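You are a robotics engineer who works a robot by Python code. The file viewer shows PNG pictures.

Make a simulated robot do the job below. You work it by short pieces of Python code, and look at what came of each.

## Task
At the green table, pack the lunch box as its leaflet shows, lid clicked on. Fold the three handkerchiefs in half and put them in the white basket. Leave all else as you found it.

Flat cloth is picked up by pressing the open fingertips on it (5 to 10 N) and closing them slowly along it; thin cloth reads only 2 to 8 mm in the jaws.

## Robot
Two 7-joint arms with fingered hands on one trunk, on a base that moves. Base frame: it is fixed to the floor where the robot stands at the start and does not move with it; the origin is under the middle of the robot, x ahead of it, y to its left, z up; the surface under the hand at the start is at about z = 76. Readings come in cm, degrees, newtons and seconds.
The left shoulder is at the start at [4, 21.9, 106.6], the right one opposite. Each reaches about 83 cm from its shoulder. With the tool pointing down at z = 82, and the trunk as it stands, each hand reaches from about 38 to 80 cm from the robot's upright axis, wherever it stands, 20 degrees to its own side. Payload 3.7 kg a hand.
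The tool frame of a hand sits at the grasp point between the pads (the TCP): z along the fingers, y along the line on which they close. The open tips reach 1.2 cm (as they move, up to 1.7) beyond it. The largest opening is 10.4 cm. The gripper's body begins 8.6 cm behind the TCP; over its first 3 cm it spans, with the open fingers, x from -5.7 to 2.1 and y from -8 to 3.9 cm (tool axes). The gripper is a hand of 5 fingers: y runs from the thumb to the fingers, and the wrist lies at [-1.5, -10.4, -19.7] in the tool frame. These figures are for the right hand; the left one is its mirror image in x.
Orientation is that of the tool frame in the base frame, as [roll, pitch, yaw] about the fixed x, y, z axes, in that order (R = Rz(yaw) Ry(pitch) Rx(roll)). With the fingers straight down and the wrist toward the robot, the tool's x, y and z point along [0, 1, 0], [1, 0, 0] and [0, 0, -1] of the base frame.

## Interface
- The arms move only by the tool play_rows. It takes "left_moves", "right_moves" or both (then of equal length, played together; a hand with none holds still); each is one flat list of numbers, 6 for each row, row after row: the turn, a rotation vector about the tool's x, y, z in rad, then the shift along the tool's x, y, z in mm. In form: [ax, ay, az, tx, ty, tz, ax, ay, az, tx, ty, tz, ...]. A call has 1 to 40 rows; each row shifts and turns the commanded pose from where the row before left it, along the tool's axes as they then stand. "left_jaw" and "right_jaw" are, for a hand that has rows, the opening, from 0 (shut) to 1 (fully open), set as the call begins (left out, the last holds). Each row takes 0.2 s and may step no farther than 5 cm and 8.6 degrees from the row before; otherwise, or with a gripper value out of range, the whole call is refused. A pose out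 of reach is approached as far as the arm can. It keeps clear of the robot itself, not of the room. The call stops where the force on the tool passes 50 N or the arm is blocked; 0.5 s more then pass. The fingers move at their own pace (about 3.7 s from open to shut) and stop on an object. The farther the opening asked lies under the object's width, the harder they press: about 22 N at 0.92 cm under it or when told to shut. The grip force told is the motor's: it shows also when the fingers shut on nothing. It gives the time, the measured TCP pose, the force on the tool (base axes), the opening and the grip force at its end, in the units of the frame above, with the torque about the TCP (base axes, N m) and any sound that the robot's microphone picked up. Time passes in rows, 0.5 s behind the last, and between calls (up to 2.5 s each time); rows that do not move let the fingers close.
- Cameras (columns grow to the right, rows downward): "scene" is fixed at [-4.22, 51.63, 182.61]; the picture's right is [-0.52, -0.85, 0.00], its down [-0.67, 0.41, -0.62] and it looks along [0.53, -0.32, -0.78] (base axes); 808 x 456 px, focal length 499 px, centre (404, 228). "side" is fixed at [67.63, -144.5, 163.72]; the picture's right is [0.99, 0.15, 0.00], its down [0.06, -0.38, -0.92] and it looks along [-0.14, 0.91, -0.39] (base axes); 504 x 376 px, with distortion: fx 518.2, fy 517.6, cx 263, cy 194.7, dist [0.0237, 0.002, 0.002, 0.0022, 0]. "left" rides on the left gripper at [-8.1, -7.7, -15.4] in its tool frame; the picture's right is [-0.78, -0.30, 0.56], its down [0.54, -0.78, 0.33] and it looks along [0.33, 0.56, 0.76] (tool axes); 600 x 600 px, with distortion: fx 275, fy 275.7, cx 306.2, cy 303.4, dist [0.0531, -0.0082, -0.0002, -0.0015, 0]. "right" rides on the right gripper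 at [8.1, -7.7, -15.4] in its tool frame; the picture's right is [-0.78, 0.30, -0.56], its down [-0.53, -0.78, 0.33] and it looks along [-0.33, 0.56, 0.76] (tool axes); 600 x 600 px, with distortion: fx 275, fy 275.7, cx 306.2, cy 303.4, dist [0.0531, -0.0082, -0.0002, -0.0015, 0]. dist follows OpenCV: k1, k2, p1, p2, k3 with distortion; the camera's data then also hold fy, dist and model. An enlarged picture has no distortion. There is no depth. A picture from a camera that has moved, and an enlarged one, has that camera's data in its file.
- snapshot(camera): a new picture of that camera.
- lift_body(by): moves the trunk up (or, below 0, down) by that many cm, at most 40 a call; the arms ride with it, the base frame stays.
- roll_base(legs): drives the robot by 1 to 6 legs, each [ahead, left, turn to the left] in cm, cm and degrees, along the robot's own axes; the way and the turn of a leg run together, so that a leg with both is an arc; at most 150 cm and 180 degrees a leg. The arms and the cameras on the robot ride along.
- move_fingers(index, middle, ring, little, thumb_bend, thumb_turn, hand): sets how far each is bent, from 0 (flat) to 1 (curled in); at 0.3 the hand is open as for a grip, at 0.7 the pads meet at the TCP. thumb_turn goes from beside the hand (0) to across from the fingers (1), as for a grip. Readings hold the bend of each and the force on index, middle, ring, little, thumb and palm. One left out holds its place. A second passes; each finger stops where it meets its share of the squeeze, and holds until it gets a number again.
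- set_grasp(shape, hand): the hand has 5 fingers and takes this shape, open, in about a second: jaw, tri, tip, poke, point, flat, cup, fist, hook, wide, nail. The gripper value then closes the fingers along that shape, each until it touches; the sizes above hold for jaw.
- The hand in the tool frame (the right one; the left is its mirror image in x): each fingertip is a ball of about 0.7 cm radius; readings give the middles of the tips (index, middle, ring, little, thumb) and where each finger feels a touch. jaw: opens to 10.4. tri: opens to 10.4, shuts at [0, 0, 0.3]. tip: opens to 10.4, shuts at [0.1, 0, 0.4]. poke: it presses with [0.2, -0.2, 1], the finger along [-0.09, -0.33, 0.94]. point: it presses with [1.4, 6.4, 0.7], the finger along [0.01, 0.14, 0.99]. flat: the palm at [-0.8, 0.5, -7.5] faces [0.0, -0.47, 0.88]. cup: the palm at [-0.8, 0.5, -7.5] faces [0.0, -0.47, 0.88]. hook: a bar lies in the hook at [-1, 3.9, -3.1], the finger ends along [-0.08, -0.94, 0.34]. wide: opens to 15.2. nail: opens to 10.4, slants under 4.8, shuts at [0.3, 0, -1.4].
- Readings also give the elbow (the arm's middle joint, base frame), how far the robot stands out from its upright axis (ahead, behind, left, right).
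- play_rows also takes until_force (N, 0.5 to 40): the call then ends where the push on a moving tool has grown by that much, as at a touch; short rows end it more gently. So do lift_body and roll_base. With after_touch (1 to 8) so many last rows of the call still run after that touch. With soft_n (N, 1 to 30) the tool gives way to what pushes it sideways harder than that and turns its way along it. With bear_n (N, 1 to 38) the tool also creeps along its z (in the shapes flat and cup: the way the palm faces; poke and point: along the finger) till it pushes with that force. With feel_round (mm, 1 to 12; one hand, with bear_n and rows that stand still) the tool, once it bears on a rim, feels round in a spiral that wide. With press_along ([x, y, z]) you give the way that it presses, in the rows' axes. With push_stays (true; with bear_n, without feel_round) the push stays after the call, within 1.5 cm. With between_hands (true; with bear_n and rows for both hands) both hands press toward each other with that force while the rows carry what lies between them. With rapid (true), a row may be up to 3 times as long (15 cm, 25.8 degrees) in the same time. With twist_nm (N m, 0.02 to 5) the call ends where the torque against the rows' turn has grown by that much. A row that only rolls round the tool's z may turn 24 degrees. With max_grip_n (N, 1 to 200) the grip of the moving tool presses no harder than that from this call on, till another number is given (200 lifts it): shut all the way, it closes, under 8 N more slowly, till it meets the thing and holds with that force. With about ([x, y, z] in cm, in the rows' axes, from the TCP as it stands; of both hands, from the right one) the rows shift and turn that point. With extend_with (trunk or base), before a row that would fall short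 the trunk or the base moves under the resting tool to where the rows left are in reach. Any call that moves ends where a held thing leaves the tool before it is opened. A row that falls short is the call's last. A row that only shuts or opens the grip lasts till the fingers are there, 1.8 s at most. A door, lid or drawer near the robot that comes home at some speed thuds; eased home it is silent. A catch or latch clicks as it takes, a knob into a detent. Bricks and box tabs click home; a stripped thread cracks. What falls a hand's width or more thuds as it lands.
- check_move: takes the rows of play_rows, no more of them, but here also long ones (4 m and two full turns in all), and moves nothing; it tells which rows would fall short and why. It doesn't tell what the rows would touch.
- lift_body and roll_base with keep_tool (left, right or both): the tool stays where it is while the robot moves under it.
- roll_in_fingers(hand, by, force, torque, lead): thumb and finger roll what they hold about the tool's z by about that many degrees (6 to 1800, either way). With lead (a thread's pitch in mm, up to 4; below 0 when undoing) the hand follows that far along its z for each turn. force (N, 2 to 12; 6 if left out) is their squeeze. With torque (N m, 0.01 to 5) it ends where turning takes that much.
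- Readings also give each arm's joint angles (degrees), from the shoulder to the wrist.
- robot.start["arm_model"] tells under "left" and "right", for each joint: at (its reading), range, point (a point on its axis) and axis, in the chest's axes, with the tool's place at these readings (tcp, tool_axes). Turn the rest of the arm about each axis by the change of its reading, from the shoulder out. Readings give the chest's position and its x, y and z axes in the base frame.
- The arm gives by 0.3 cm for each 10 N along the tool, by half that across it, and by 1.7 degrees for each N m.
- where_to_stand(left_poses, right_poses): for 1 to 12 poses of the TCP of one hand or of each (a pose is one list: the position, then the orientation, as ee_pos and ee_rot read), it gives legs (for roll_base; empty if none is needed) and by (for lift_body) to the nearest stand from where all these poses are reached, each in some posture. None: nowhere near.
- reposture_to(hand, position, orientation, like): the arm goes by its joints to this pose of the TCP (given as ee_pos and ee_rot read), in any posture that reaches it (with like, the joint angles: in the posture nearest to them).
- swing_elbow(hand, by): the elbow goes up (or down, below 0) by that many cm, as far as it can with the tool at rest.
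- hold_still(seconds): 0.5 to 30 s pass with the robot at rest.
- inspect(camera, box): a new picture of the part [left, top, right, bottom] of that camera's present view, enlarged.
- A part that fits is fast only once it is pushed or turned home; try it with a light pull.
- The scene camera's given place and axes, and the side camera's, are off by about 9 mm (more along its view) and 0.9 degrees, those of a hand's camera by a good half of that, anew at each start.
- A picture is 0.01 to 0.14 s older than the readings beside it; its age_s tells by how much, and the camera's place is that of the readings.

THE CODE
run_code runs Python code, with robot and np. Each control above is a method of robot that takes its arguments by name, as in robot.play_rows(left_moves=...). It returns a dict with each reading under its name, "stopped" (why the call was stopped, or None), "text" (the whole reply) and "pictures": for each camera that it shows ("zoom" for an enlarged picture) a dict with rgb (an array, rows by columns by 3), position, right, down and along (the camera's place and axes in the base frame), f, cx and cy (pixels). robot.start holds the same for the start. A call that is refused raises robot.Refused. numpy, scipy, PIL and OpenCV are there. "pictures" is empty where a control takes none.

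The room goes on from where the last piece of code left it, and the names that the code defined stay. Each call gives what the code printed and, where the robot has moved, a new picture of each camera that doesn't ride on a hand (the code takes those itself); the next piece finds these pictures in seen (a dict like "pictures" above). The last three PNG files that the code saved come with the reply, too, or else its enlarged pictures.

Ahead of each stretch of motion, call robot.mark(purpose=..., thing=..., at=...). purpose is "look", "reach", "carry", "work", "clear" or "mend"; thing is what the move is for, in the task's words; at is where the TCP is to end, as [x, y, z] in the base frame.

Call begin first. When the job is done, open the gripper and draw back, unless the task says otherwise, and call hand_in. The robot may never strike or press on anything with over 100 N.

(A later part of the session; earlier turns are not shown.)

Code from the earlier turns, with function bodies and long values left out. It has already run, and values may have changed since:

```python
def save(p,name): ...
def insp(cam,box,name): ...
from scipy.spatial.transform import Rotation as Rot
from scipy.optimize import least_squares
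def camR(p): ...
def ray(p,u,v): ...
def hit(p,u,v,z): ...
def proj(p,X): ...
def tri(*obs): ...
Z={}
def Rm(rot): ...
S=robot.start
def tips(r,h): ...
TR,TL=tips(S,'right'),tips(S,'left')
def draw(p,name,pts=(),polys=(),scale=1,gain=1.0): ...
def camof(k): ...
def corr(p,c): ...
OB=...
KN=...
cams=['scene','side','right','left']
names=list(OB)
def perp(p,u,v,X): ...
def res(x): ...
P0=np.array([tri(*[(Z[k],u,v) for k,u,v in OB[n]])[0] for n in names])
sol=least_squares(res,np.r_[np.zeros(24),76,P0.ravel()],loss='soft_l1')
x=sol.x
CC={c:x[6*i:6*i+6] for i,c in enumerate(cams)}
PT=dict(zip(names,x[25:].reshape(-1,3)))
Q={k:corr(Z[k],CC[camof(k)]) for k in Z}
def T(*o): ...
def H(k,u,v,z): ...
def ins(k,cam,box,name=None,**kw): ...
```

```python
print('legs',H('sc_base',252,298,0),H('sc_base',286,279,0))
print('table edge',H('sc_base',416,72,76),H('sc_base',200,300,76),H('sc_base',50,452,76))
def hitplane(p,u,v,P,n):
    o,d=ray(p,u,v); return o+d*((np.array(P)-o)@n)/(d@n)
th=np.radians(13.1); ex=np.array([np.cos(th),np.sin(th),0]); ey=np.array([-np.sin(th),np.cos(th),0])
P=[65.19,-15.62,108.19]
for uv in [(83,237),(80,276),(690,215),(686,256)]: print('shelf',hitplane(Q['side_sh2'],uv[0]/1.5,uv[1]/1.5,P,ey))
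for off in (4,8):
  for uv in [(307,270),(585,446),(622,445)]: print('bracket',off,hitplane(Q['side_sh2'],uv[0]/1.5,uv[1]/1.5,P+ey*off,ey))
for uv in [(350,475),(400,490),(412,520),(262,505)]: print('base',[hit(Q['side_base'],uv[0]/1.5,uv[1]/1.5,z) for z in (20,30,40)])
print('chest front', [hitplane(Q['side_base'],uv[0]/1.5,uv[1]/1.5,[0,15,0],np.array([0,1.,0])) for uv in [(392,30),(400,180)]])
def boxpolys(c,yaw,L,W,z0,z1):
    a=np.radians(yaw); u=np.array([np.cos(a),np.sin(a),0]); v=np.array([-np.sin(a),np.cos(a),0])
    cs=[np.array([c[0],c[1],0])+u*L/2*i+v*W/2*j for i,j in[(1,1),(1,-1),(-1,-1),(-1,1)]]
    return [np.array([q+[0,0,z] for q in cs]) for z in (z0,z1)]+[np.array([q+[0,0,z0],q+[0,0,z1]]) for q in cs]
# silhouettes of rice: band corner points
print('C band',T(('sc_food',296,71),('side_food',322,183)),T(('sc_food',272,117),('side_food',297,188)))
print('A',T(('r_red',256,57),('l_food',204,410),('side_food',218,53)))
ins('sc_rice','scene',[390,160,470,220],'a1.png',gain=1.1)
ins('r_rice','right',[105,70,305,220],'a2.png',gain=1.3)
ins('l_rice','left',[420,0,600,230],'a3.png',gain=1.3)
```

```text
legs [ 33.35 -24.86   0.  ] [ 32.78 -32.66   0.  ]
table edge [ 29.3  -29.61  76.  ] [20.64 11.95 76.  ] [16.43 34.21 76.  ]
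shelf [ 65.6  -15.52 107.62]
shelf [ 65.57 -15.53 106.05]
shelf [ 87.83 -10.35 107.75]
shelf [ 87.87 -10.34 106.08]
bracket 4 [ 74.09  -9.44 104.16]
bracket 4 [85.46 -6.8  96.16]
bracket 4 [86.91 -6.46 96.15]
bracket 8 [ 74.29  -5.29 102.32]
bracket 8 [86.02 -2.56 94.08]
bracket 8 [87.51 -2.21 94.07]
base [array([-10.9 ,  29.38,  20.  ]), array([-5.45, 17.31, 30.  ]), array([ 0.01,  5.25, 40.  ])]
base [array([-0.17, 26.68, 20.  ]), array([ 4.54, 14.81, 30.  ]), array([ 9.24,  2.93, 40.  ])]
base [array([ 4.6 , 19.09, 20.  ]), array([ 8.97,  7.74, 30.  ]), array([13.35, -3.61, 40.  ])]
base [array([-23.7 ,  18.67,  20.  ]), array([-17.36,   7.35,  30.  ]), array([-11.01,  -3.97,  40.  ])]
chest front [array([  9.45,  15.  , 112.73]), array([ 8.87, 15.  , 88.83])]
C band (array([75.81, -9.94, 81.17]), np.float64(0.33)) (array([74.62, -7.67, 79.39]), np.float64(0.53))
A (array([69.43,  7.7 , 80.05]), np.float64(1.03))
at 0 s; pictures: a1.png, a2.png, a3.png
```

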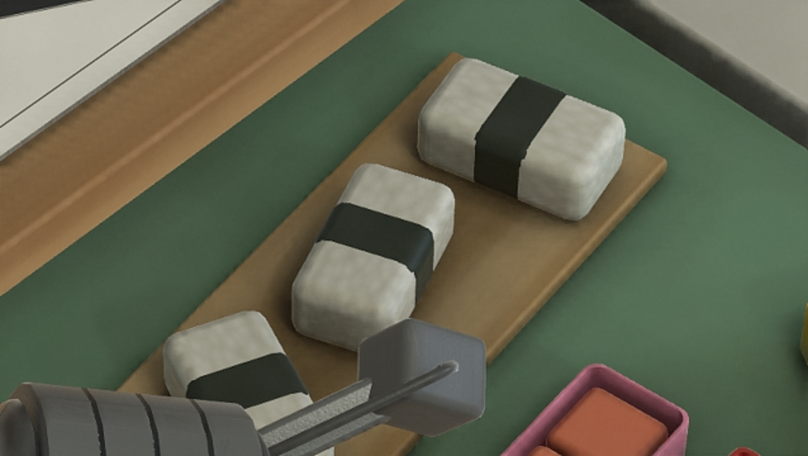

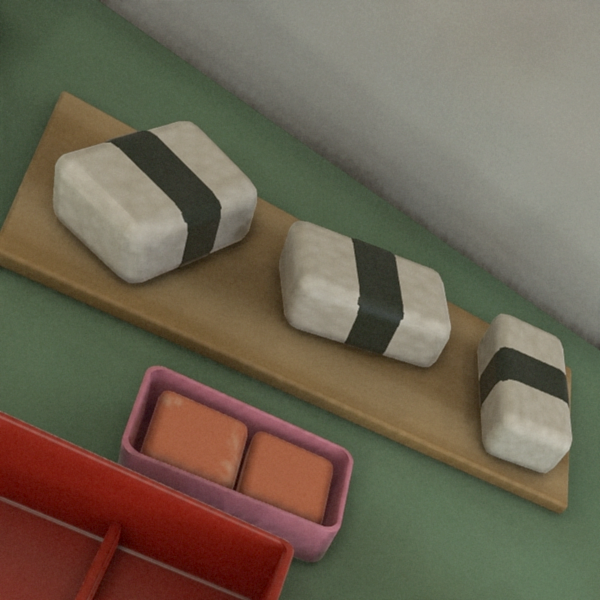

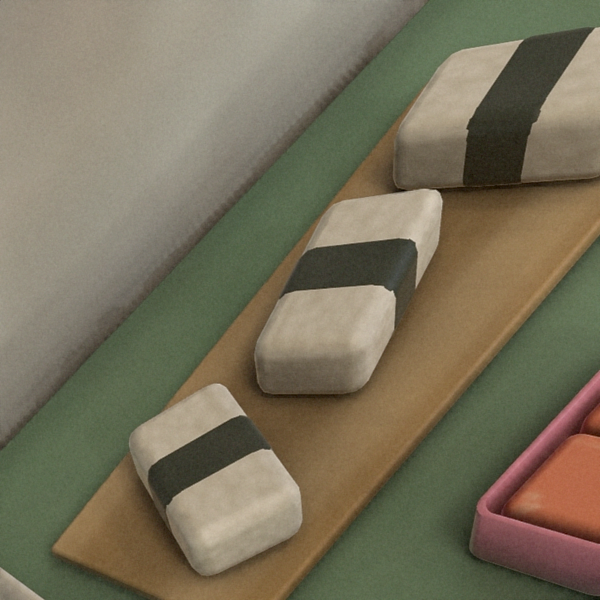

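```python
def raysdf(o,d,c,Rb,half,r):
    t0=(c-o)@d; ts=t0+np.linspace(-10,10,401)
    def f(ts):
        X=(o+ts[:,None]*d-c)@Rb; q=np.abs(X)-(half-r)
        return np.linalg.norm(np.maximum(q,0),axis=1)+np.minimum(q.max(1),0)-r
    s=f(ts); i=s.argmin(); return f(ts[i]+np.linspace(-.05,.05,21)).min()
def Rz(a): return Rot.from_euler('z',a,degrees=True).as_matrix()
sil={
'A':{'r_rice':[(110,141),(165,124),(225,155),(257,205),(240,241),(165,274),(90,252),(53,190)],
     'l_rice':[(170,405),(255,420),(302,510),(260,556),(160,518),(135,470),(230,570)],
     'sc_rice':[(215,318),(163,355),(285,350)],
     'side_food':[(230,53),(284,75),(171,85),(200,109)]},
'B':{'r_rice':[(330,230),(410,256),(451,320),(400,362),(320,340),(280,270)],
     'l_rice':[(390,193),(442,215),(415,295),(375,367),(310,394),(255,360),(285,283),(320,220)],
     'sc_rice':[(410,171),(454,210),(440,260),(325,342),(292,305),(310,250),(345,188)],
     'side_food':[(255,104),(305,124),(338,160),(229,130),(250,166)]},
'C':{'r_rice':[(530,323),(567,370),(571,440),(520,470),(480,430),(478,370)],
     'l_rice':[(490,42),(570,31),(415,102),(393,160),(440,189),(560,181)],
     'sc_rice':[(500,68),(590,101),(624,150),(605,192),(540,209),(450,177),(418,135),(438,78)],
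     'side_food':[(330,180),(382,215),(330,251),(254,220),(290,187)]}}
def fres(x):
    L,W,Hh,r=x[:4]; out=[]
    for i,n in enumerate('ABC'):
        cx,cy,yaw=x[4+3*i:7+3*i]
        for k,uv in sil[n].items():
            for u,v in uv:
                o,d=ray(Q[k],u,v); out.append(raysdf(o,d,np.array([cx,cy,76.8+Hh/2]),Rz(yaw),np.array([L,W,Hh])/2,r))
    return np.array(out+[(r-.6)*.3])
s=least_squares(fres,[7,4,3,.6,69.5,6.5,-5,72.5,-1,-50,76,-9,22],loss='soft_l1',f_scale=.1,diff_step=1e-3)
print(s.x,np.abs(s.fun).max(),s.fun.std()); print(s.fun)
RICE={n:s.x[4+3*i:7+3*i] for i,n in enumerate('ABC')}; RD=s.x[:3]
pl=sum([boxpolys(c,c[2],RD[0],RD[1],76.8,76.8+RD[2]) for c in RICE.values()],[])
draw(Q['sc_rice'],'a1.png',polys=pl);draw(Q['r_rice'],'a2.png',polys=pl)
```

```text
[  7.21   4.03   3.03   0.71  69.71   5.99  -9.25  73.4   -1.76 -54.68  75.5   -9.76  27.56] 0.2509672223635646 0.07268738266846493
[-0.08 -0.05 -0.1   0.05  0.01  0.02  0.01 -0.03  0.01  0.03 -0.07  0.07  0.12  0.06  0.04  0.14  0.03  0.03 -0.   -0.04 -0.03 -0.07 -0.09  0.07
 -0.01  0.05  0.12 -0.05 -0.09 -0.02  0.03 -0.08  0.    0.03  0.04 -0.04  0.13 -0.04 -0.06 -0.12  0.    0.07  0.02  0.09 -0.12 -0.04  0.04  0.07
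 -0.04  0.03 -0.08  0.18  0.03 -0.01 -0.01 -0.06 -0.03  0.03  0.   -0.03  0.05  0.15 -0.01 -0.03 -0.17  0.   -0.01  0.25 -0.   -0.07 -0.07 -0.01
  0.04  0.03]
at 0 s; pictures: a1.png, a2.png
```

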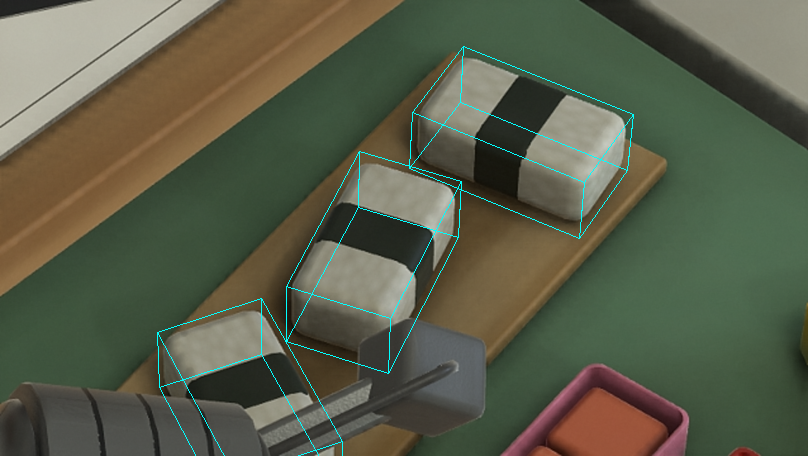

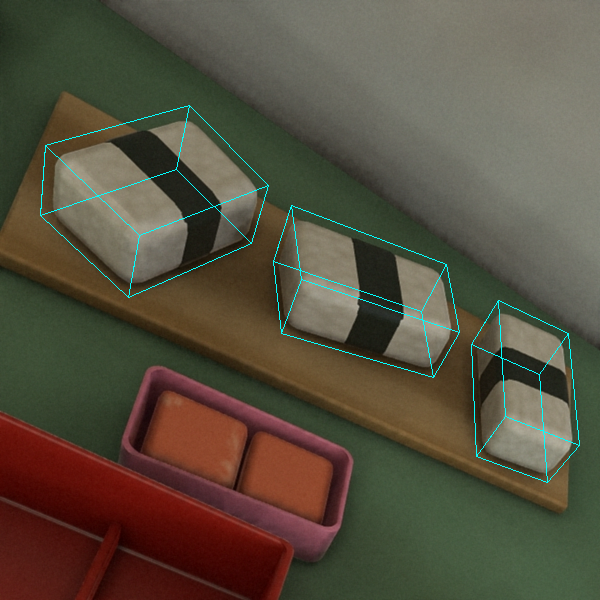

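```python
def rectfit(P):
    P=np.array(P); c=P.mean(0); u=(P[0]-P[3])+(P[1]-P[2]); v=(P[0]-P[1])+(P[3]-P[2])
    L=np.linalg.norm(u[:2])/2; W=np.linalg.norm(v[:2])/2
    a=np.degrees(np.arctan2(u[1],u[0])); b=np.degrees(np.arctan2(v[1],v[0]))
    return c,a,b,L,W
for g in('bk','rd'): print(g,rectfit([PT[g+'_'+k] for k in('fr','nr','nl','fl')]))
print('lid',rectfit([PT['lid_'+k] for k in('fr','fl','nl','nr')]))
def pose(p,th): return [float(x) for x in p]+[180.,0.,float(90+th)]
BK=np.array([37.46,-15.17]); bkyaw=-58.7
ub=np.array([np.cos(np.radians(bkyaw)),np.sin(np.radians(bkyaw))])
cand={'A':pose([69.7,6,79.5],-9.25),'Bw':pose([73.4,-1.76,79.5],35.3),'Bl':pose([73.4,-1.76,79.5],-54.7),'C':pose([75.5,-9.76,79.5],27.6),
'pl0':pose([*(BK-5.1*ub),82],31.3),'pl1':pose([*BK,82],31.3),'pl2':pose([*(BK+5.1*ub),82],31.3),'pl1w':pose([*BK,79],121.3),'pl1w2':pose([*BK,79],-58.7),
'pl0hi':pose([*(BK-5.1*ub),90],31.3)}
for k,v in cand.items(): print(k,robot.where_to_stand(right_poses=[v])['text'])
print(robot.where_to_stand(right_poses=[cand[k] for k in('A','Bw','C','pl0','pl2','pl1w','pl0hi')])['text'])
print(robot.where_to_stand(right_poses=[cand[k] for k in('A','Bl','C','pl0','pl2','pl1','pl0hi')])['text'])
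for k,v in cand.items(): print('L',k,robot.where_to_stand(left_poses=[v])['text'])
```

```text
bk (array([ 37.46, -15.17,  80.39]), np.float64(-58.69341285887904), np.float64(31.127224061449564), np.float64(15.763374340382141), np.float64(8.777351278857413))
rd (array([51.09,  0.19, 81.19]), np.float64(-75.13030937866499), np.float64(14.403263907681083), np.float64(15.73008416867823), np.float64(8.865332507031344))
lid (array([34.51,  2.4 , 76.99]), np.float64(9.86072842524762), np.float64(-79.95949746597758), np.float64(15.72695783714242), np.float64(8.864241257964533))
A legs: [[15.0, 7.5, 0.0]]
by: 0.0
Bw legs: [[15.0, 0.0, 0.0]]
by: 0.0
Bl legs: [[15.0, 15.0, 0.0]]
by: 0.0
C legs: [[15.0, 0.0, 0.0]]
by: 0.0
pl0 legs: []
by: 0.0
pl1 legs: []
by: 0.0
pl2 legs: []
by: 0.0
pl1w legs: []
by: 0.0
pl1w2 legs: []
by: 0.0
pl0hi legs: []
by: 0.0
legs: [[15.0, 22.5, 0.0], [0.0, 0.0, 30.0]]
by: 0.0
legs: [[15.0, 22.5, 0.0], [0.0, 0.0, 30.0]]
by: 0.0
L A legs: [[7.5, -7.5, 0.0]]
by: 0.0
L Bw legs: [[15.0, 0.0, 0.0], [0.0, 0.0, -15.0]]
by: 0.0
L Bl legs: [[15.0, 0.0, 0.0], [0.0, 0.0, -15.0]]
by: 0.0
L C legs: [[15.0, 0.0, 0.0], [0.0, 0.0, -30.0]]
by: 0.0
L pl0 legs: []
by: 0.0
L pl1 legs: []
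by: 0.0
L pl2 legs: [[0.0, -7.5, 0.0]]
by: 0.0
L pl1w legs: [[7.5, -7.5, 0.0], [0.0, 0.0, -15.0]]
by: 0.0
L pl1w2 legs: []
by: 0.0
L pl0hi legs: []
by: 0.0
at 0 s; pictures: scene, side
```

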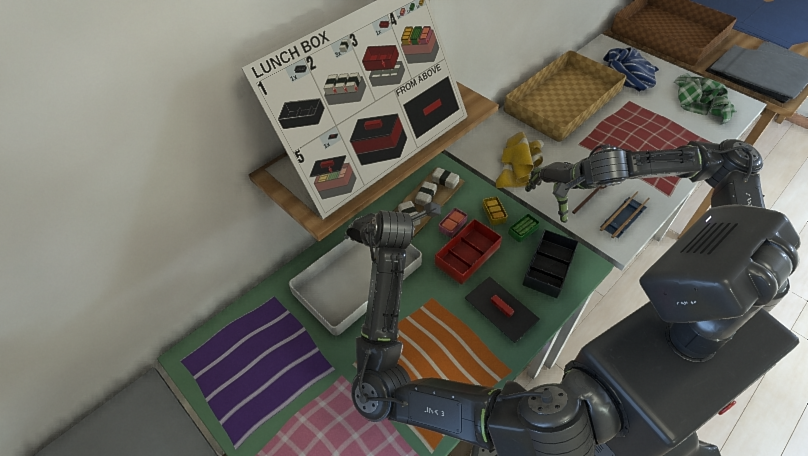

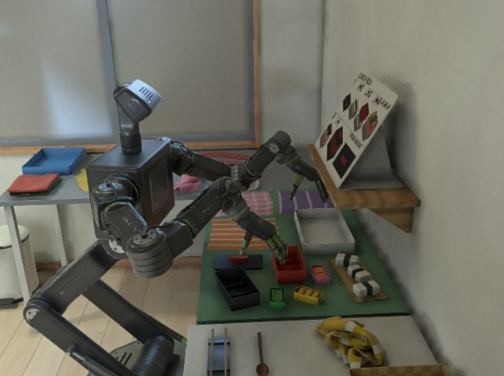

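```python
AM=S['arm_model']
def rotm(a,t):
    K=np.array([[0,-a[2],a[1]],[a[2],0,-a[0]],[-a[1],a[0],0]]); return np.eye(3)+np.sin(t)*K+(1-np.cos(t))*K@K
AMn={h:dict(at=np.array(m['at']),pt=np.array(m['point']),ax=np.array(m['axis'])/np.linalg.norm(m['axis'],axis=1)[:,None],tcp=np.array(m['tcp']),R=np.array(m['tool_axes']).T,rng=np.array(m['range'])) for h,m in AM.items()}
def fk(h,q):
    m=AMn[h]; R=np.eye(3); t=np.zeros(3); P=[];A=[]
    for i in range(7):
        P.append(R@m['pt'][i]+t); A.append(R@m['ax'][i])
        Ri=rotm(m['ax'][i],np.radians(q[i]-m['at'][i])); t=t+R@(m['pt'][i]-Ri@m['pt'][i]); R=R@Ri
    return R@m['tcp']+t,R@m['R'],np.array(P),np.array(A)
def ik(h,p,R,q0,it=80):
    q=np.array(q0,float); m=AMn[h]
    for _ in range(it):
        x,Rx,P,A=fk(h,q); e=np.r_[p-x,20*Rot.from_matrix(R@Rx.T).as_rotvec()]
        if np.linalg.norm(e)<.02: break
        J=np.r_[np.cross(A,x-P).T,20*A.T]
        dq=np.degrees(J.T@np.linalg.solve(J@J.T+1.0*np.eye(6),e)); dq*=min(1,15/np.abs(dq).max())
        q=np.clip(q+dq,m['rng'][:,0]+1,m['rng'][:,1]-1)
    return q,np.linalg.norm(e),P
def Rth(th): return Rm([180,0,90+th])
def tochest(p,R,b):  # b: x,y,heading,chest z
    B=Rz(b[2]); return B.T@(np.array(p)-[b[0],b[1],b[3]]),B.T@R
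x,Rx,P,A=fk('right',AMn['right']['at']); print(np.linalg.norm(P[3]-P[1]),np.linalg.norm(P[5]-P[3]))
for e in (2,10,20,30,40,140,144):
    q=AMn['right']['at'].copy(); q[3]=e; P=fk('right',q)[2]; print(e,np.linalg.norm(P[5]-P[1]))
def wr(p,th,h='right'): return np.array(p[:3])+Rth(th)@np.array([-1.5 if h=='right' else 1.5,-10.4,-19.7])
for b in [(0,0,0,106.5),(5,0,0,106.5),(5,5,0,106.5),(5,8,13,106.5),(3,10,20,106.5),(2,6,20,106.5),(4,12,13,106.5),(6,14,0,106.5),(3,14,13,106.5)]:
    print(b)
    for k,v in cand.items():
        p,R=tochest(v[:3],Rm(v[3:]),b); q,e,P=ik('right',p,R,AMn['right']['at'])
        w=p+R@np.array([-1.5,-10.4,-19.7])
        print('  ',k,round(e,2),q.round(0),'d',np.linalg.norm(w-[3.81,-21.9,0]).round(1),'w',w.round(0),'el',P[3].round(0))
```

```text
-76. -75.] d 41.1 w [ 44. -23.  -8.] el [ 25. -45.  -6.]
   pl1w2 0.02 [  86.   30. -102.  125.   63. -114.  153.] d 31.8 w [31. -7. -8.] el [ 32. -36.  -3.]
   pl0hi 0.0 [ 85.  54. -77. 143.  65. -78.  59.] d 23.5 w [ 27. -17.   3.] el [ 24. -46.  -1.]
(5, 0, 0, 106.5)
   A 0.01 [ 80.  -8. -86.  44.  45. -70.  68.] d 58.1 w [54.  6. -7.] el [ 35. -16.  -5.]
   Bw 0.02 [ 79.   6. -80.  39.  78. -50.  -3.] d 58.9 w [61. -9. -7.] el [ 35. -23.  -5.]
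   Bl 4.04 [ 82. -16. -86.  18.  43. -83.  94.] d 64.1 w [61.  6. -7.] el [32. -8. -4.]
   C 0.02 [ 79.  12. -79.  39.  78. -50.  -2.] d 58.9 w [ 62. -16.  -7.] el [ 35. -27.  -5.]
   pl0 6.78 [ 73.  57. -88. 143.  41. -77.  67.] d 19.0 w [ 22. -17.  -5.] el [ 22. -47.  -6.]
   pl1 3.53 [ 72.  68. -85. 143.  47. -66.  55.] d 21.1 w [ 24. -22.  -5.] el [ 17. -50.  -4.]
   pl2 0.01 [ 72.  75. -84. 141.  55. -57.  42.] d 24.1 w [ 27. -26.  -5.] el [ 13. -52.  -3.]
   pl1w 0.0 [ 72.  56. -83. 115. 112. -71. -70.] d 36.2 w [ 39. -23.  -8.] el [ 22. -47.  -6.]
   pl1w2 0.02 [  89.   27. -107.  134.   68. -114.  166.] d 27.6 w [26. -7. -8.] el [ 33. -35.  -1.]
   pl0hi 6.55 [ 86.  56. -76. 143.  65. -82.  66.] d 18.7 w [ 22. -17.   3.] el [ 23. -47.  -1.]
(5, 5, 0, 106.5)
   A 0.01 [ 80.   2. -86.  55.  45. -72.  69.] d 55.9 w [54.  1. -7.] el [ 35. -21.  -5.]
   Bw 0.0 [ 79.  13. -80.  45.  81. -51.  -6.] d 58.0 w [ 61. -14.  -7.] el [ 35. -27.  -6.]
   Bl 0.96 [ 82. -20. -85.   3.  44. -77.  85.] d 62.1 w [61.  1. -7.] el [ 34. -13.  -4.]
   C 0.01 [ 79.  18. -79.  41.  82. -50.  -8.] d 58.6 w [ 62. -21.  -7.] el [ 34. -30.  -5.]
   pl0 7.98 [ 71.  73. -86. 143.  45. -66.  56.] d 18.5 w [ 22. -22.  -5.] el [ 15. -52.  -4.]
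   pl1 2.67 [ 71.  80. -84. 143.  53. -56.  43.] d 21.7 w [ 24. -27.  -5.] el [ 11. -53.  -2.]
   pl2 0.01 [ 72.  86. -84. 139.  63. -50.  29.] d 25.4 w [ 27. -31.  -5.] el [  8. -53.  -1.]
   pl1w 0.0 [ 71.  64. -82. 114. 115. -75. -78.] d 36.7 w [ 39. -28.  -8.] el [ 19. -49.  -5.]
   pl1w2 0.02 [  87.   39. -107.  139.   61. -114.  158.] d 25.3 w [ 26. -12.  -8.] el [ 30. -41.  -2.]
   pl0hi 7.59 [ 85.  72. -74. 143.  70. -73.  53.] d 18.2 w [ 22. -22.   3.] el [ 15. -52.  -0.]
(5, 8, 13, 106.5)
   A 0.01 [ 78.  28. -85.  79.  44. -78.  77.] d 49.8 w [ 52. -14.  -7.] el [ 32. -35.  -6.]
   Bw 0.0 [ 77.  42. -82.  68.  78. -50.   5.] d 52.8 w [ 55. -30.  -7.] el [ 28. -41.  -5.]
   Bl 0.01 [ 79.  20. -83.  54.  44. -95. 102.] d 56.1 w [ 59. -16.  -7.] el [ 34. -31.  -5.]
   C 0.0 [ 77.  47. -81.  64.  81. -49.   3.] d 53.9 w [ 55. -37.  -7.] el [ 26. -44.  -5.]
   pl0 16.65 [ 67. 112. -90. 143.  44. -47.  48.] d 14.8 w [ 15. -30.  -5.] el [ -5. -52.   4.]
   pl1 7.95 [ 68. 113. -89. 143.  56. -41.  35.] d 18.9 w [ 17. -35.  -5.] el [ -6. -52.   4.]
   pl2 0.0 [ 68. 114. -87. 143.  70. -37.  19.] d 23.4 w [ 19. -39.  -5.] el [ -7. -52.   4.]
   pl1w 0.0 [ 70.  89. -86. 122. 119. -70. -86.] d 33.3 w [ 31. -39.  -8.] el [  6. -54.  -1.]
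   pl1w2 4.58 [  88.   63. -113.  143.   56. -114.  161.] d 19.6 w [ 22. -20.  -8.] el [ 20. -49.  -1.]
   pl0hi 14.31 [ 86. 113. -74. 143.  82. -61.  36.] d 14.4 w [ 15. -30.   3.] el [ -7. -52.   1.]
(3, 10, 20, 106.5)
   A 0.0 [ 77.  41. -84.  83.  45. -77.  77.] d 48.3 w [ 52. -23.  -7.] el [ 29. -41.  -5.]
   Bw 0.0 [ 76.  53. -81.  70.  81. -48.   2.] d 52.2 w [ 52. -39.  -7.] el [ 24. -46.  -5.]
   Bl 0.0 [ 79.  32. -82.  60.  45. -95. 102.] d 54.7 w [ 58. -25.  -7.] el [ 31. -37.  -5.]
   C 0.01 [ 76.  57. -80.  64.  85. -47.  -1.] d 53.8 w [ 51. -46.  -7.] el [ 22. -48.  -4.]
   pl0 14.63 [ 66. 127. -93. 143.  49. -37.  40.] d 15.8 w [ 13. -34.  -5.] el [-12. -49.   7.]
   pl1 5.33 [ 67. 125. -91. 143.  63. -33.  25.] d 20.4 w [ 14. -39.  -5.] el [-12. -49.   7.]
   pl2 0.02 [ 66. 126. -90. 139.  80. -30.   6.] d 25.1 w [ 15. -44.  -5.] el [-12. -49.   7.]
   pl1w 0.0 [ 71. 100. -90. 120. 123. -70. -93.] d 34.1 w [ 27. -45.  -8.] el [  1. -53.   1.]
   pl1w2 5.98 [  68.   81.  -93.  143.   48. -114.  150.] d 18.6 w [ 20. -26.  -8.] el [ 10. -53.  -3.]
   pl0hi 12.52 [ 88. 130. -76. 143.  88. -58.  23.] d 15.4 w [ 13. -34.   3.] el [-15. -48.   1.]
(2, 6, 20, 106.5)
   A 0.0 [ 78.  33. -84.  76.  44. -77.  77.] d 50.6 w [ 54. -19.  -7.] el [ 31. -38.  -5.]
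   Bw 0.0 [ 77.  47. -81.  66.  79. -49.   5.] d 53.4 w [ 55. -36.  -7.] el [ 27. -44.  -5.]
   Bl 0.0 [ 79.  24. -83.  50.  44. -93. 101.] d 56.9 w [ 60. -22.  -7.] el [ 33. -33.  -5.]
   C 0.01 [ 76.  52. -80.  62.  82. -48.   2.] d 54.5 w [ 54. -43.  -7.] el [ 24. -46.  -5.]
   pl0 16.11 [ 67. 114. -90. 143.  42. -48.  54.] d 15.1 w [ 15. -31.  -5.] el [ -6. -52.   4.]
   pl1 7.8 [ 68. 116. -90. 143.  53. -41.  40.] d 19.0 w [ 16. -36.  -5.] el [ -8. -51.   5.]
   pl2 0.01 [ 68. 118. -89. 143.  67. -36.  24.] d 23.4 w [ 17. -41.  -5.] el [ -9. -51.   5.]
   pl1w 0.0 [ 70.  94. -87. 121. 121. -68. -86.] d 33.6 w [ 30. -42.  -8.] el [  4. -54.   0.]
   pl1w2 3.59 [  87.   67. -112.  143.   57. -114.  162.] d 20.3 w [ 23. -22.  -8.] el [ 18. -50.  -1.]
   pl0hi 13.82 [ 86. 116. -74. 143.  79. -63.  40.] d 14.6 w [ 15. -31.   3.] el [ -8. -51.   1.]
(4, 12, 13, 106.5)
   A 0.01 [ 78.  34. -84.  80.  45. -75.  74.] d 49.4 w [ 52. -18.  -7.] el [ 31. -38.  -6.]
   Bw 0.01 [ 77.  44. -81.  65.  83. -49.  -3.] d 53.6 w [ 55. -34.  -7.] el [ 27. -43.  -5.]
   Bl 0.01 [ 79.  24. -83.  55.  44. -92.  99.] d 55.9 w [ 59. -20.  -7.] el [ 33. -33.  -5.]
   C 0.0 [ 77.  48. -80.  58.  86. -49.  -7.] d 55.3 w [ 55. -41.  -7.] el [ 26. -44.  -5.]
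   pl0 11.05 [ 67. 117. -90. 143.  54. -40.  36.] d 17.4 w [ 15. -34.  -5.] el [ -8. -51.   5.]
   pl1 2.37 [ 68. 117. -88. 143.  67. -36.  20.] d 21.9 w [ 17. -39.  -5.] el [ -8. -51.   5.]
   pl2 0.0 [ 68. 117. -88. 136.  83. -34.   2.] d 26.7 w [ 19. -44.  -5.] el [ -8. -51.   5.]
   pl1w 0.0 [ 70.  92. -87. 116. 122. -74. -94.] d 35.7 w [ 31. -43.  -8.] el [  5. -54.  -0.]
   pl1w2 4.43 [  67.   76.  -91.  143.   46. -114.  144.] d 19.8 w [ 22. -25.  -8.] el [ 12. -52.  -4.]
   pl0hi 9.95 [ 85. 119. -75. 143.  87. -57.  23.] d 17.0 w [ 15. -34.   3.] el [-10. -51.   2.]
(6, 14, 0, 106.5)
   A 0.0 [ 79.  18. -85.  72.  45. -72.  69.] d 51.9 w [53. -8. -7.] el [ 34. -30.  -6.]
   Bw 0.0 [ 78.  26. -80.  53.  86. -51. -12.] d 56.5 w [ 60. -23.  -7.] el [ 33. -34.  -6.]
   Bl 0.01 [ 80.   6. -84.  42.  43. -87.  92.] d 58.5 w [60. -8. -7.] el [ 35. -23.  -5.]
   C 0.02 [ 78.  28. -78.  44.  88. -51. -17.] d 58.2 w [ 61. -30.  -7.] el [ 32. -35.  -5.]
   pl0 5.7 [ 69.  98. -86. 143.  59. -46.  31.] d 20.0 w [ 21. -31.  -5.] el [  2. -54.   1.]
   pl1 0.01 [ 70. 100. -85. 141.  72. -42.  15.] d 24.5 w [ 23. -36.  -5.] el [  1. -54.   1.]
   pl2 0.0 [ 71. 100. -84. 131.  84. -41.   0.] d 29.2 w [ 26. -40.  -5.] el [  1. -53.   1.]
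   pl1w 0.0 [ 70.  75. -82. 110. 119. -81. -93.] d 38.4 w [ 38. -37.  -8.] el [ 13. -52.  -3.]
   pl1w2 1.08 [  71.   64.  -91.  143.   45. -114.  135.] d 22.4 w [ 25. -21.  -8.] el [ 19. -50.  -5.]
   pl0hi 5.57 [ 83.  99. -74. 143.  84. -59.  24.] d 19.7 w [ 21. -31.   3.] el [  1. -54.   1.]
(3, 14, 13, 106.5)
   A 0.01 [ 78.  35. -84.  79.  45. -73.  71.] d 49.8 w [ 53. -20.  -7.] el [ 30. -39.  -5.]
   Bw 0.0 [ 77.  44. -80.  61.  86. -49.  -8.] d 54.7 w [ 56. -37.  -7.] el [ 27. -43.  -5.]
   Bl 0.01 [ 79.  25. -83.  53.  44. -90.  96.] d 56.4 w [ 60. -22.  -7.] el [ 33. -34.  -5.]
   C 0.01 [ 77.  47. -78.  52.  90. -50. -13.] d 56.6 w [ 56. -44.  -7.] el [ 26. -44.  -5.]
   pl0 7.32 [ 67. 117. -89. 143.  60. -38.  29.] d 19.3 w [ 16. -36.  -5.] el [ -8. -51.   5.]
   pl1 0.0 [ 68. 118. -88. 142.  75. -34.  12.] d 23.9 w [ 18. -41.  -5.] el [ -8. -51.   5.]
   pl2 0.0 [ 69. 117. -88. 132.  90. -34.  -5.] d 28.8 w [ 19. -46.  -5.] el [ -8. -51.   5.]
   pl1w 0.0 [ 71.  92. -87. 112. 123. -77. -97.] d 37.4 w [ 32. -46.  -8.] el [  5. -54.  -0.]
   pl1w2 3.43 [  66.   81.  -89.  143.   45. -110.  138.] d 20.7 w [ 22. -27.  -8.] el [ 10. -53.  -3.]
   pl0hi 6.85 [ 85. 120. -76. 143.  89. -56.  17.] d 18.9 w [ 16. -36.   3.] el [-10. -50.   2.]
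at 0 s; pictures: none, as the robot has not moved
```

```python
def chestT(r): return np.array(r['chest position']),np.array(r['chest axes']).T
def armpts(r,h):
    c,Rc=chestT(r); x,Rx,P,A=fk(h,r[h+'_joint angles']); return P@Rc.T+c,A@Rc.T
def circ(c,a,rad):
    u=np.cross(a,[0,0,1.]);u/=np.linalg.norm(u);v=np.cross(a,u)
    return np.array([c+rad*(np.cos(t)*u+np.sin(t)*v) for t in np.linspace(0,2*np.pi,30)])
pl=[];pts=[]
for h in('left','right'):
    P,A=armpts(S,h); pl+=[circ(P[5]+A[5]*k,A[5],3.7) for k in(-4,4)]; pts+=[P[5],P[3]]
ins('sc_lw','scene',[330,190,450,270],'a1.png',polys=pl,pts=pts,gain=1.4)
ins('sc_rw','scene',[560,130,680,210],'a2.png',polys=pl,pts=pts,gain=1.4)
ins('sd_w','side',[180,120,320,225],'a3.png',polys=pl,pts=pts,gain=1.4,scale=1.5)
print('head',T(('scene0',640,283),('side0',163,96)),T(('scene0',712,207),('side0',145,108)))
print([H('sc_base',150,445,z) for z in (10,20,30)],[H('sc_base',400,440,z) for z in (20,30)])
```

```text
head (array([  9.34,  10.69, 129.44]), np.float64(0.27)) (array([ 11.52,  -7.06, 129.79]), np.float64(0.79))
[array([21.38,  9.23, 10.  ]), array([19.92, 11.69, 20.  ]), array([18.46, 14.15, 30.  ])] [array([  0.51, -20.69,  20.  ]), array([  0.25, -16.23,  30.  ])]
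at 0 s; pictures: a1.png, a2.png, a3.png
```

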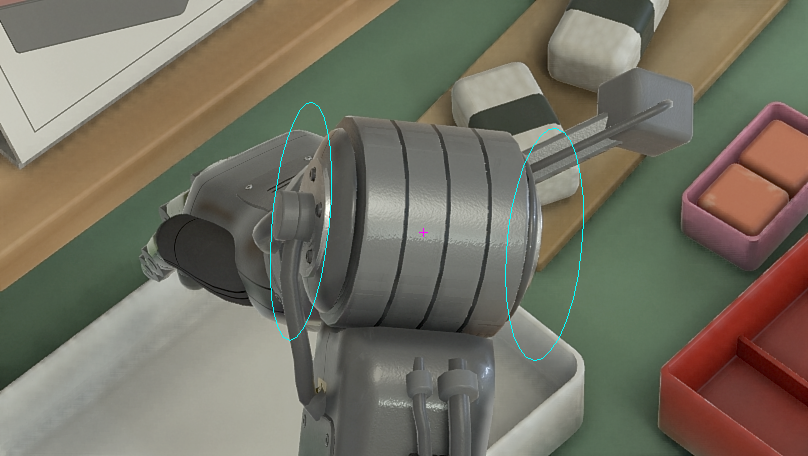

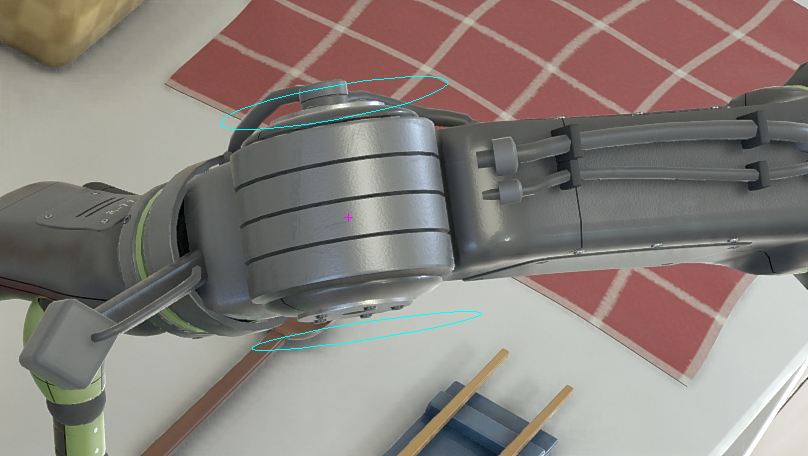

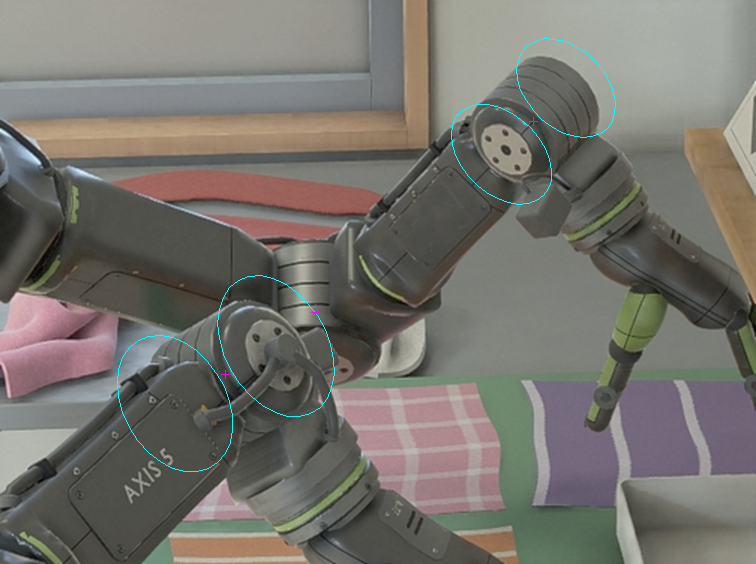

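```python
robot.mark(purpose='reach',thing='rice block (stand where rice and lunch box are both in reach)',at=[49.1,21.4,91.5])
r=robot.roll_base(legs=[[3.9,22.1,20]])
print(r['stopped'])
r=robot.set_grasp(shape='tri',hand='right')
print(r['text']); last=r
```

```text
None
clock: 3.1
left_ee_pos: [43.66, 63.3, 91.54]
left_ee_rot: [-179.7, -0.3, 110.1]
left_ft_force: [-0.3, 0.4, 0.2]
left_moment: [-0.05, -0.02, -0.03]
left_width: 10.35
left_grip_force: 0.1
left_shape: jaw
left_bend: [0.3, 0.3, 0.3, 0.3, 0.3, 0.97]
left_finger forces: [0.0, 0.0, 0.1, 0.0, 0.1, 0.0]
left_fingertips: [[-0.64, 5.9, 0.27], [1.08, 5.99, 0.43], [2.88, 6.04, 0.0], [4.31, 5.7, -1.85], [-0.09, -5.9, 0.22]]
left_joint angles: [54.3, 33.4, -26.7, 103.6, 37.9, -102.8, 30.5]
left_elbow: [12.11, 67.92, 92.31]
right_ee_pos: [48.89, 21.33, 91.46]
right_ee_rot: [179.9, -0.2, 110.2]
right_ft_force: [0.1, -0.2, 0.0]
right_moment: [0.02, 0.0, 0.0]
right_width: 10.23
right_grip_force: 0.0
right_shape: tri
right_bend: [0.31, 0.3, 0.92, 0.92, 0.3, 0.97]
right_finger forces: [0.0, 0.0, 0.0, 0.0, 0.0, 0.1]
right_fingertips: [[0.87, 5.83, 0.32], [-0.97, 5.94, 0.35], [-2.5, -0.82, -5.07], [-3.59, -0.95, -5.46], [-0.06, -5.86, 0.25]]
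right_joint angles: [87.7, 53.2, -77.2, 125.5, 60.1, -87.1, 70.1]
right_elbow: [38.61, -12.69, 106.21]
trunk travel left (down, up): [-30.3, 16.9]
robot x, y, heading: [-0.4, 22.19, 19.5]
stands out: [63.0, 40.0, 46.0, 53.0]
chest position: [0.06, 22.44, 106.49]
chest axes: [[0.9408, 0.339, -0.0018], [-0.339, 0.9408, 0.0001], [0.0017, 0.0005, 1.0]]
at 3 s; pictures: scene, side
```

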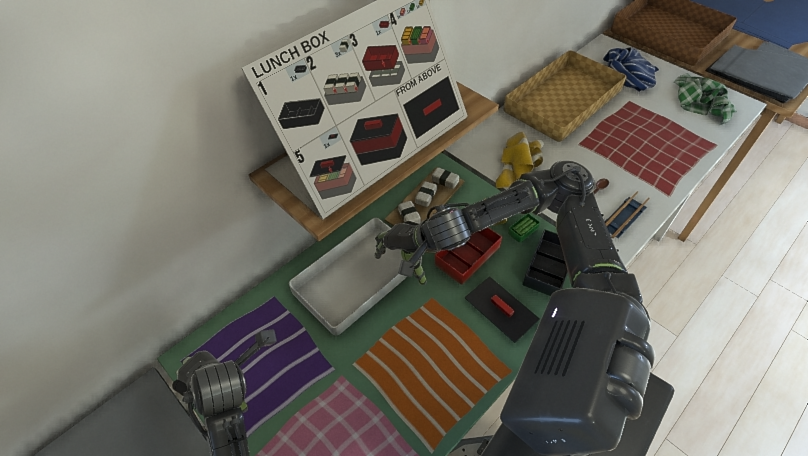

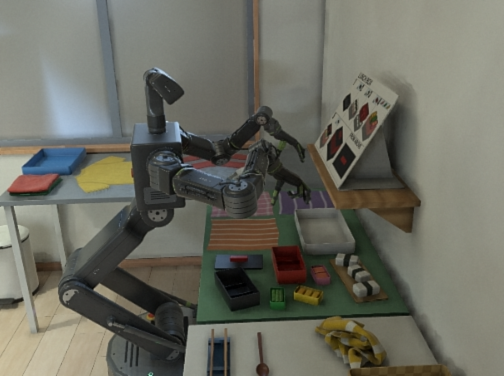

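```python
from scipy.interpolate import PchipInterpolator
R0=np.array([[0,1,0],[1,0,0],[0,0,-1.]]).T
def Rw(th,pi=0,ro=0): return Rot.from_euler('ZYX',[th,-pi,ro],degrees=True).as_matrix()@R0
def cur(h,r=None):
    r=r or last; R=Rm(r[h+'_ee_rot']); a=Rot.from_matrix(R@R0.T).as_euler('ZYX',degrees=True)
    return np.r_[r[h+'_ee_pos'],a[0],-a[1],a[2]]
def W6(w): w=list(w); return np.array(w+[0]*(6-len(w)),float)
def dense(wps):
    W=np.array([W6(w) for w in wps]); d=np.diff(W,axis=0)
    s=np.r_[0,np.cumsum(np.maximum(np.maximum(np.linalg.norm(d[:,:3],axis=1),np.linalg.norm(d[:,3:],axis=1)*.45),1e-3))]
    return PchipInterpolator(s,W,axis=0)(np.linspace(0,s[-1],600))
def timeit(Ds,v,w,v0=0.35,v1=0.25):
    # common timing for one or two dense paths; returns sample indices
    c=np.max([np.maximum(np.linalg.norm(np.diff(D[:,:3],axis=0),axis=1)/v,np.linalg.norm(np.diff(D[:,3:],axis=0),axis=1)/w) for D in Ds],axis=0)
    s=np.r_[0,np.cumsum(c)]+np.arange(len(c)+1)*1e-9; sm=(s[1:]+s[:-1])/2
    sp=np.minimum(1,np.minimum(np.sqrt(v0**2+.7*sm),np.sqrt(v1**2+.5*(s[-1]-sm))))
    t=np.r_[0,np.cumsum(c/sp)]+np.arange(len(c)+1)*1e-9; n=max(1,int(np.ceil(t[-1])))
    return np.interp(np.linspace(0,t[-1],n+1),t,np.arange(len(t)))
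def samp(D,ix): return np.array([np.interp(ix,np.arange(len(D)),D[:,k]) for k in range(6)]).T
def rows_of(Pth):
    out=[]
    for a,b in zip(Pth[:-1],Pth[1:]):
        Ra,Rb=Rw(*a[3:]),Rw(*b[3:]); out+=list(Rot.from_matrix(Ra.T@Rb).as_rotvec())+list(Ra.T@(b[:3]-a[:3])*10)
    return [float(x) for x in out]
CMD={'left':cur('left'),'right':cur('right')}
def plan(h,wps,v=3.2,w=6.5,start=None):
    D=dense([CMD[h] if start is None else start]+list(wps)); return samp(D,timeit([D],v,w))
def show(r,hs=('right',)):
    print('t',r['clock'],'stopped',r['stopped'])
    for h in hs: print(h,cur(h,r),'F',r[h+'_ft_force'],'M',r[h+'_moment'],'w',r[h+'_width'],'g',r[h+'_grip_force'],'ff',r[h+'_finger forces'],'\n  q',r[h+'_joint angles'],'el',r[h+'_elbow'],'chest',r['chest position'],'\n  tips',r[h+'_fingertips'])
    ex_=[l for l in r['text'].split('\n') if not any(l.startswith(k) for k in('clock','left_','right_','trunk travel','robot x','stands out','chest'))]
    if ex_: print(ex_)
def go(h,wps,v=3.2,w=6.5,jaw=None,still=0,**kw):
    global last
    Pth=plan(h,wps,v,w) if len(wps) else np.array([CMD[h]])
    rows=rows_of(Pth)+[0.]*6*still
    if jaw is not None: kw[h+'_jaw']=jaw
    last=robot.play_rows(**{h+'_moves':rows},**kw)
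    CMD[h]=Pth[-1].copy() if not last['stopped'] and 'bear_n' not in kw else cur(h)
    show(last,(h,)); return last
OBJ={'A':(RICE['A'][:2],RICE['A'][2],7.2,4,76.8,79.85),'B':(RICE['B'][:2],RICE['B'][2],7.2,4,76.8,79.85),'C':(RICE['C'][:2],RICE['C'][2],7.2,4,76.8,79.85),
'pink':([61.5,-2.65],-71,7.8,4.3,76,78.7),'yellow':([58.9,-14.5],-18,7.8,4.3,76,78.7),'green':([50.05,-17.4],-82,7.8,4.3,76,78.7),
'red':([51.09,.19],-75.3,15.9,9,76,81.2),'black':(BK,-58.8,15.9,9,76,80.4),'lid':([34.5,2.4],10,15.9,9,76,78.8),'basket':([60.7,26.8],103.3,29.5,18.2,76,80.5),
'shelf':(np.array([59.3,10.2])+11.5*ex[:2],103.1,53.5,23,106,108),'board':([72.85,-1.35],111.6,24.9,9.9,76,76.8),'wall':(np.array([87.8,-10.3])+10*ex[:2],103.1,400,20,0,250),'table':([50,20],103,300,90,70,76)}
def sdf(o,X):
    c,yaw,L,Wd,z0,z1=o; q=np.abs((X-np.array([c[0],c[1],(z0+z1)/2]))@Rz(yaw))-np.array([L,Wd,z1-z0])/2
    return np.linalg.norm(np.maximum(q,0),axis=-1)+np.minimum(q.max(-1),0)
def handsph(h,wd,held=None):
    y=wd/2+.7; zt=1.0 if wd<8 else 0.7
    s=[[-.06,-y,zt,.75],[.8,y,zt,.75],[-1,y,zt,.75],[0,-y,-2,1.1],[.8,y+.4,-2,1.0],[-1,y+.4,-2,1.0],[0,-y+.3,-5,1.5],[0,y,-5,1.8],[-3.5,2,-4.5,1.8],[-1.5,0,-10,4],[-1.5,-5,-13,4],[-1.5,-10.4,-19.7,4.5],[8.1,-7.7,-15.4,2.5]]
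    if held is not None:
        hx,hy,z0,z1=held
        s+=[[i*(hx-.5),j*(hy-.5),z1-.5,.5] for i in(-1,0,1) for j in(-1,0,1)]
    s=np.array(s)
    if h=='left': s[:,0]*=-1
    return s
def clear(h,Pth,wd,held=None,skip=(),lim=2.5):
    s=handsph(h,wd,held); best={}
    Pd=samp(Pth,np.linspace(0,len(Pth)-1,4*len(Pth)))
    for i,p in enumerate(Pd):
        X=p[:3]+s[:,:3]@Rw(*p[3:]).T
        for k,o in OBJ.items():
            if k in skip: continue
            d=sdf(o,X)-s[:,3]; j=d.argmin()
            if d[j]<best.get(k,(lim,))[0]: best[k]=(round(float(d[j]),2),'sph%d'%j,'row%.1f'%(i/4))
    print(len(Pth)-1,'rows',best)
def uv(th): return np.array([np.cos(np.radians(th)),np.sin(np.radians(th)),0])
gB=np.array([*RICE['B'][:2],79.65]); thB=RICE['B'][2]+90
preB=[*(gB-2.2*uv(thB)+[0,0,3.6]),thB,12,0]
wp=[[60,3,88,30,16,0],[*(gB-6*uv(thB-15)+[0,0,5.5]),thB,17,0],preB]
Pth=plan('right',wp); clear('right',Pth,6.8)
print(robot.check_move(right_moves=rows_of(Pth))['text'])
P2=plan('right',[[*(gB-.5*uv(thB)+[0,0,1.8]),thB,5,0],[*gB,thB,0,0]],v=1,w=3,start=W6(preB)); clear('right',P2,6.8)
print(robot.check_move(right_moves=rows_of(Pth)+rows_of(P2))['text'])
```

```text
14 rows {'shelf': (2.22, 'sph11', 'row14.8')}
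every row is in reach
right fingertips at the last pose, as now bent (base frame): [[75.8, 0.9, 84.3], [76.8, -0.4, 84.2], [71.5, -6.1, 88.2], [72.0, -7.1, 88.6], [66.9, -6.3, 81.9]]
7 rows {'shelf': (1.26, 'sph11', 'row3.2'), 'B': (1.13, 'sph2', 'row4.5'), 'board': (1.1, 'sph0', 'row7.8'), 'table': (1.9, 'sph0', 'row7.8')}
every row is in reach
right fingertips at the last pose, as now bent (base frame): [[77.6, 2.3, 79.5], [78.7, 0.9, 79.4], [74.1, -4.3, 84.9], [74.7, -5.2, 85.3], [68.5, -5.2, 79.6]]
at 3 s; pictures: scene, side
```

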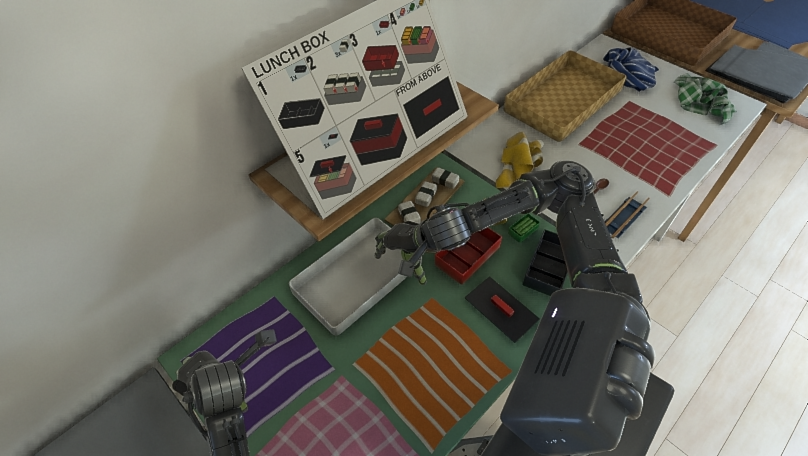

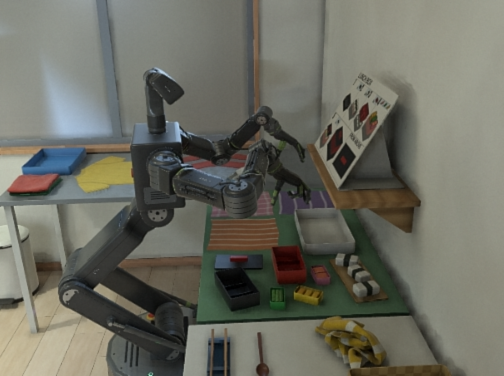

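```python
def snap(k,cam,name=None,**kw):
    r=robot.snapshot(camera=cam); Z[k]=r['pictures'][cam]; Q[k]=corr(Z[k],CC[cam])
    if name: draw(Q[k],name,**kw)
    return Q[k]
def op(*ks): return sum([boxpolys(*OBJ[k]) for k in ks],[])
robot.mark(purpose='reach',thing='rice block',at=list(map(float,gB)))
go('right',wp,jaw=0.66)
ins('h1','right',[130,190,430,490],'a1.png',polys=op('A','B','C','pink'),pts=tips(last,'right'),gain=1.3)
ins('s1','side',[250,170,420,310],'a2.png',polys=op('shelf'),pts=tips(last,'right'),gain=1.3,scale=1.5)
```

```text
t 7.0 stopped None
right [71.57 -3.   83.34 35.4  12.3  -0.  ] F [0.2, -0.2, -0.1] M [0.02, 0.02, 0.02] w 7.01 g 0.0 ff [0.0, 0.0, 0.0, 0.1, 0.1, 0.1] 
  q [74.4, 70.4, -79.5, 70.2, 106.6, -37.7, -26.8] el [32.4, -20.31, 103.7] chest [0.1, 22.34, 106.65] 
  tips [[0.89, 4.29, 0.46], [-0.9, 4.17, 0.48], [-2.5, -0.7, -5.51], [-3.6, -0.8, -6.21], [-0.01, -4.19, 0.28]]
["right joints allow a turn about the tool's z of: [10.0, -50.0]"]
at 7 s; pictures: scene, side, a1.png, a2.png
```

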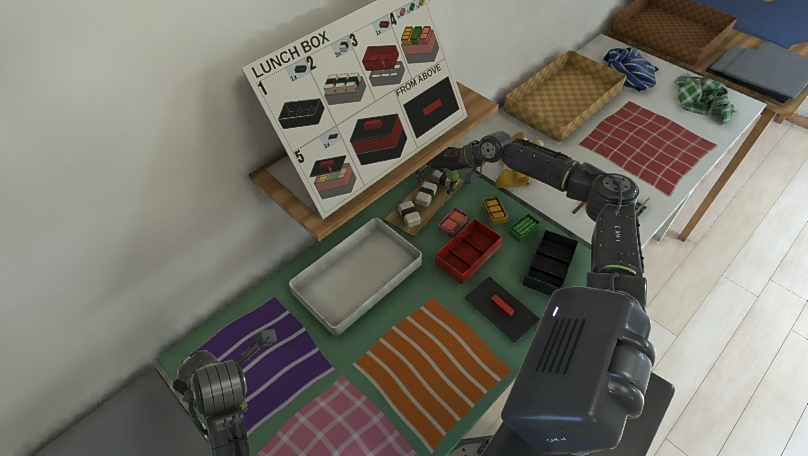

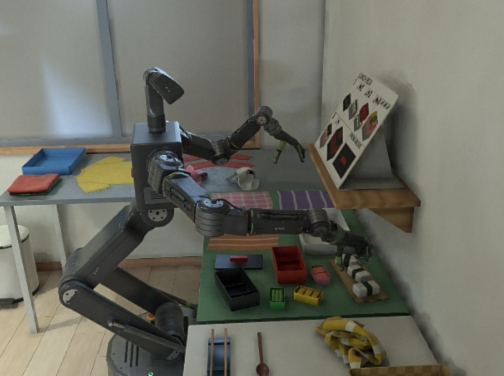

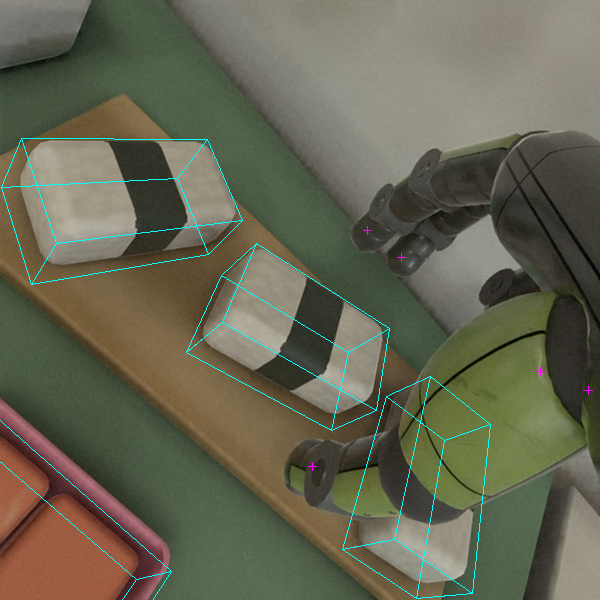

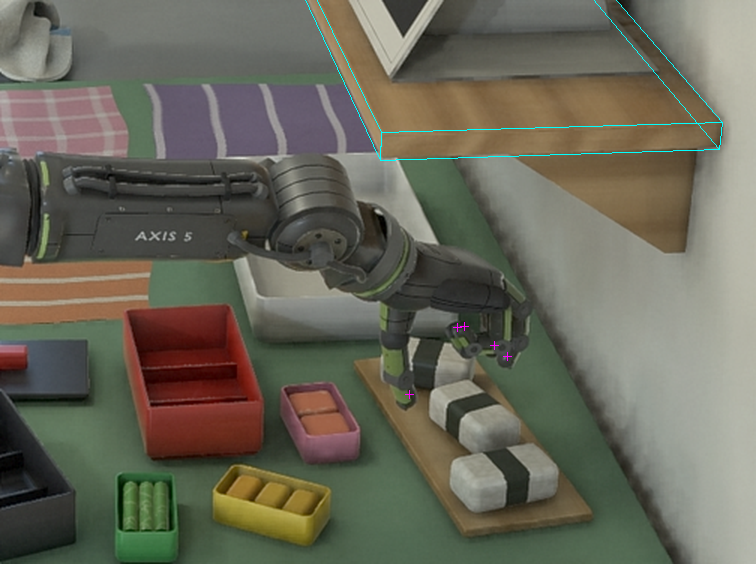

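```python
def fitbox(obs,x0,dims,zc,r):
    def f(x):
        return np.array([raysdf(*ray(Q[k],u,v),np.array([x[0],x[1],zc]),Rz(x[2]),np.array(dims)/2,r) for k,uvs in obs.items() for u,v in uvs])
    s=least_squares(f,x0,diff_step=1e-3,loss='soft_l1',f_scale=.1); print(s.x,s.fun); return s.x
b1=fitbox({'h1':[(280,261),(360,307),(383,360),(378,385),(310,404),(230,359),(212,300),(225,273)]},RICE['B'],[7.2,4,3],78.3,.7)
a1=fitbox({'h1':[(60,140),(170,141),(218,170),(234,197),(200,239),(90,261),(30,225),(22,195)]},RICE['A'],[7.2,4,3],78.3,.7)
print(RICE)
```

```text
[ 73.77  -1.56 -52.18] [ 0.    0.05  0.21  0.13  0.17 -0.03  0.13  0.08]
[70.14  6.32 -7.13] [ 0.02 -0.13 -0.05  0.07 -0.07  0.    0.05 -0.04]
{'A': array([69.71,  5.99, -9.25]), 'B': array([ 73.4 ,  -1.76, -54.68]), 'C': array([75.5 , -9.76, 27.56])}
at 7 s; pictures: none, as the robot has not moved
```

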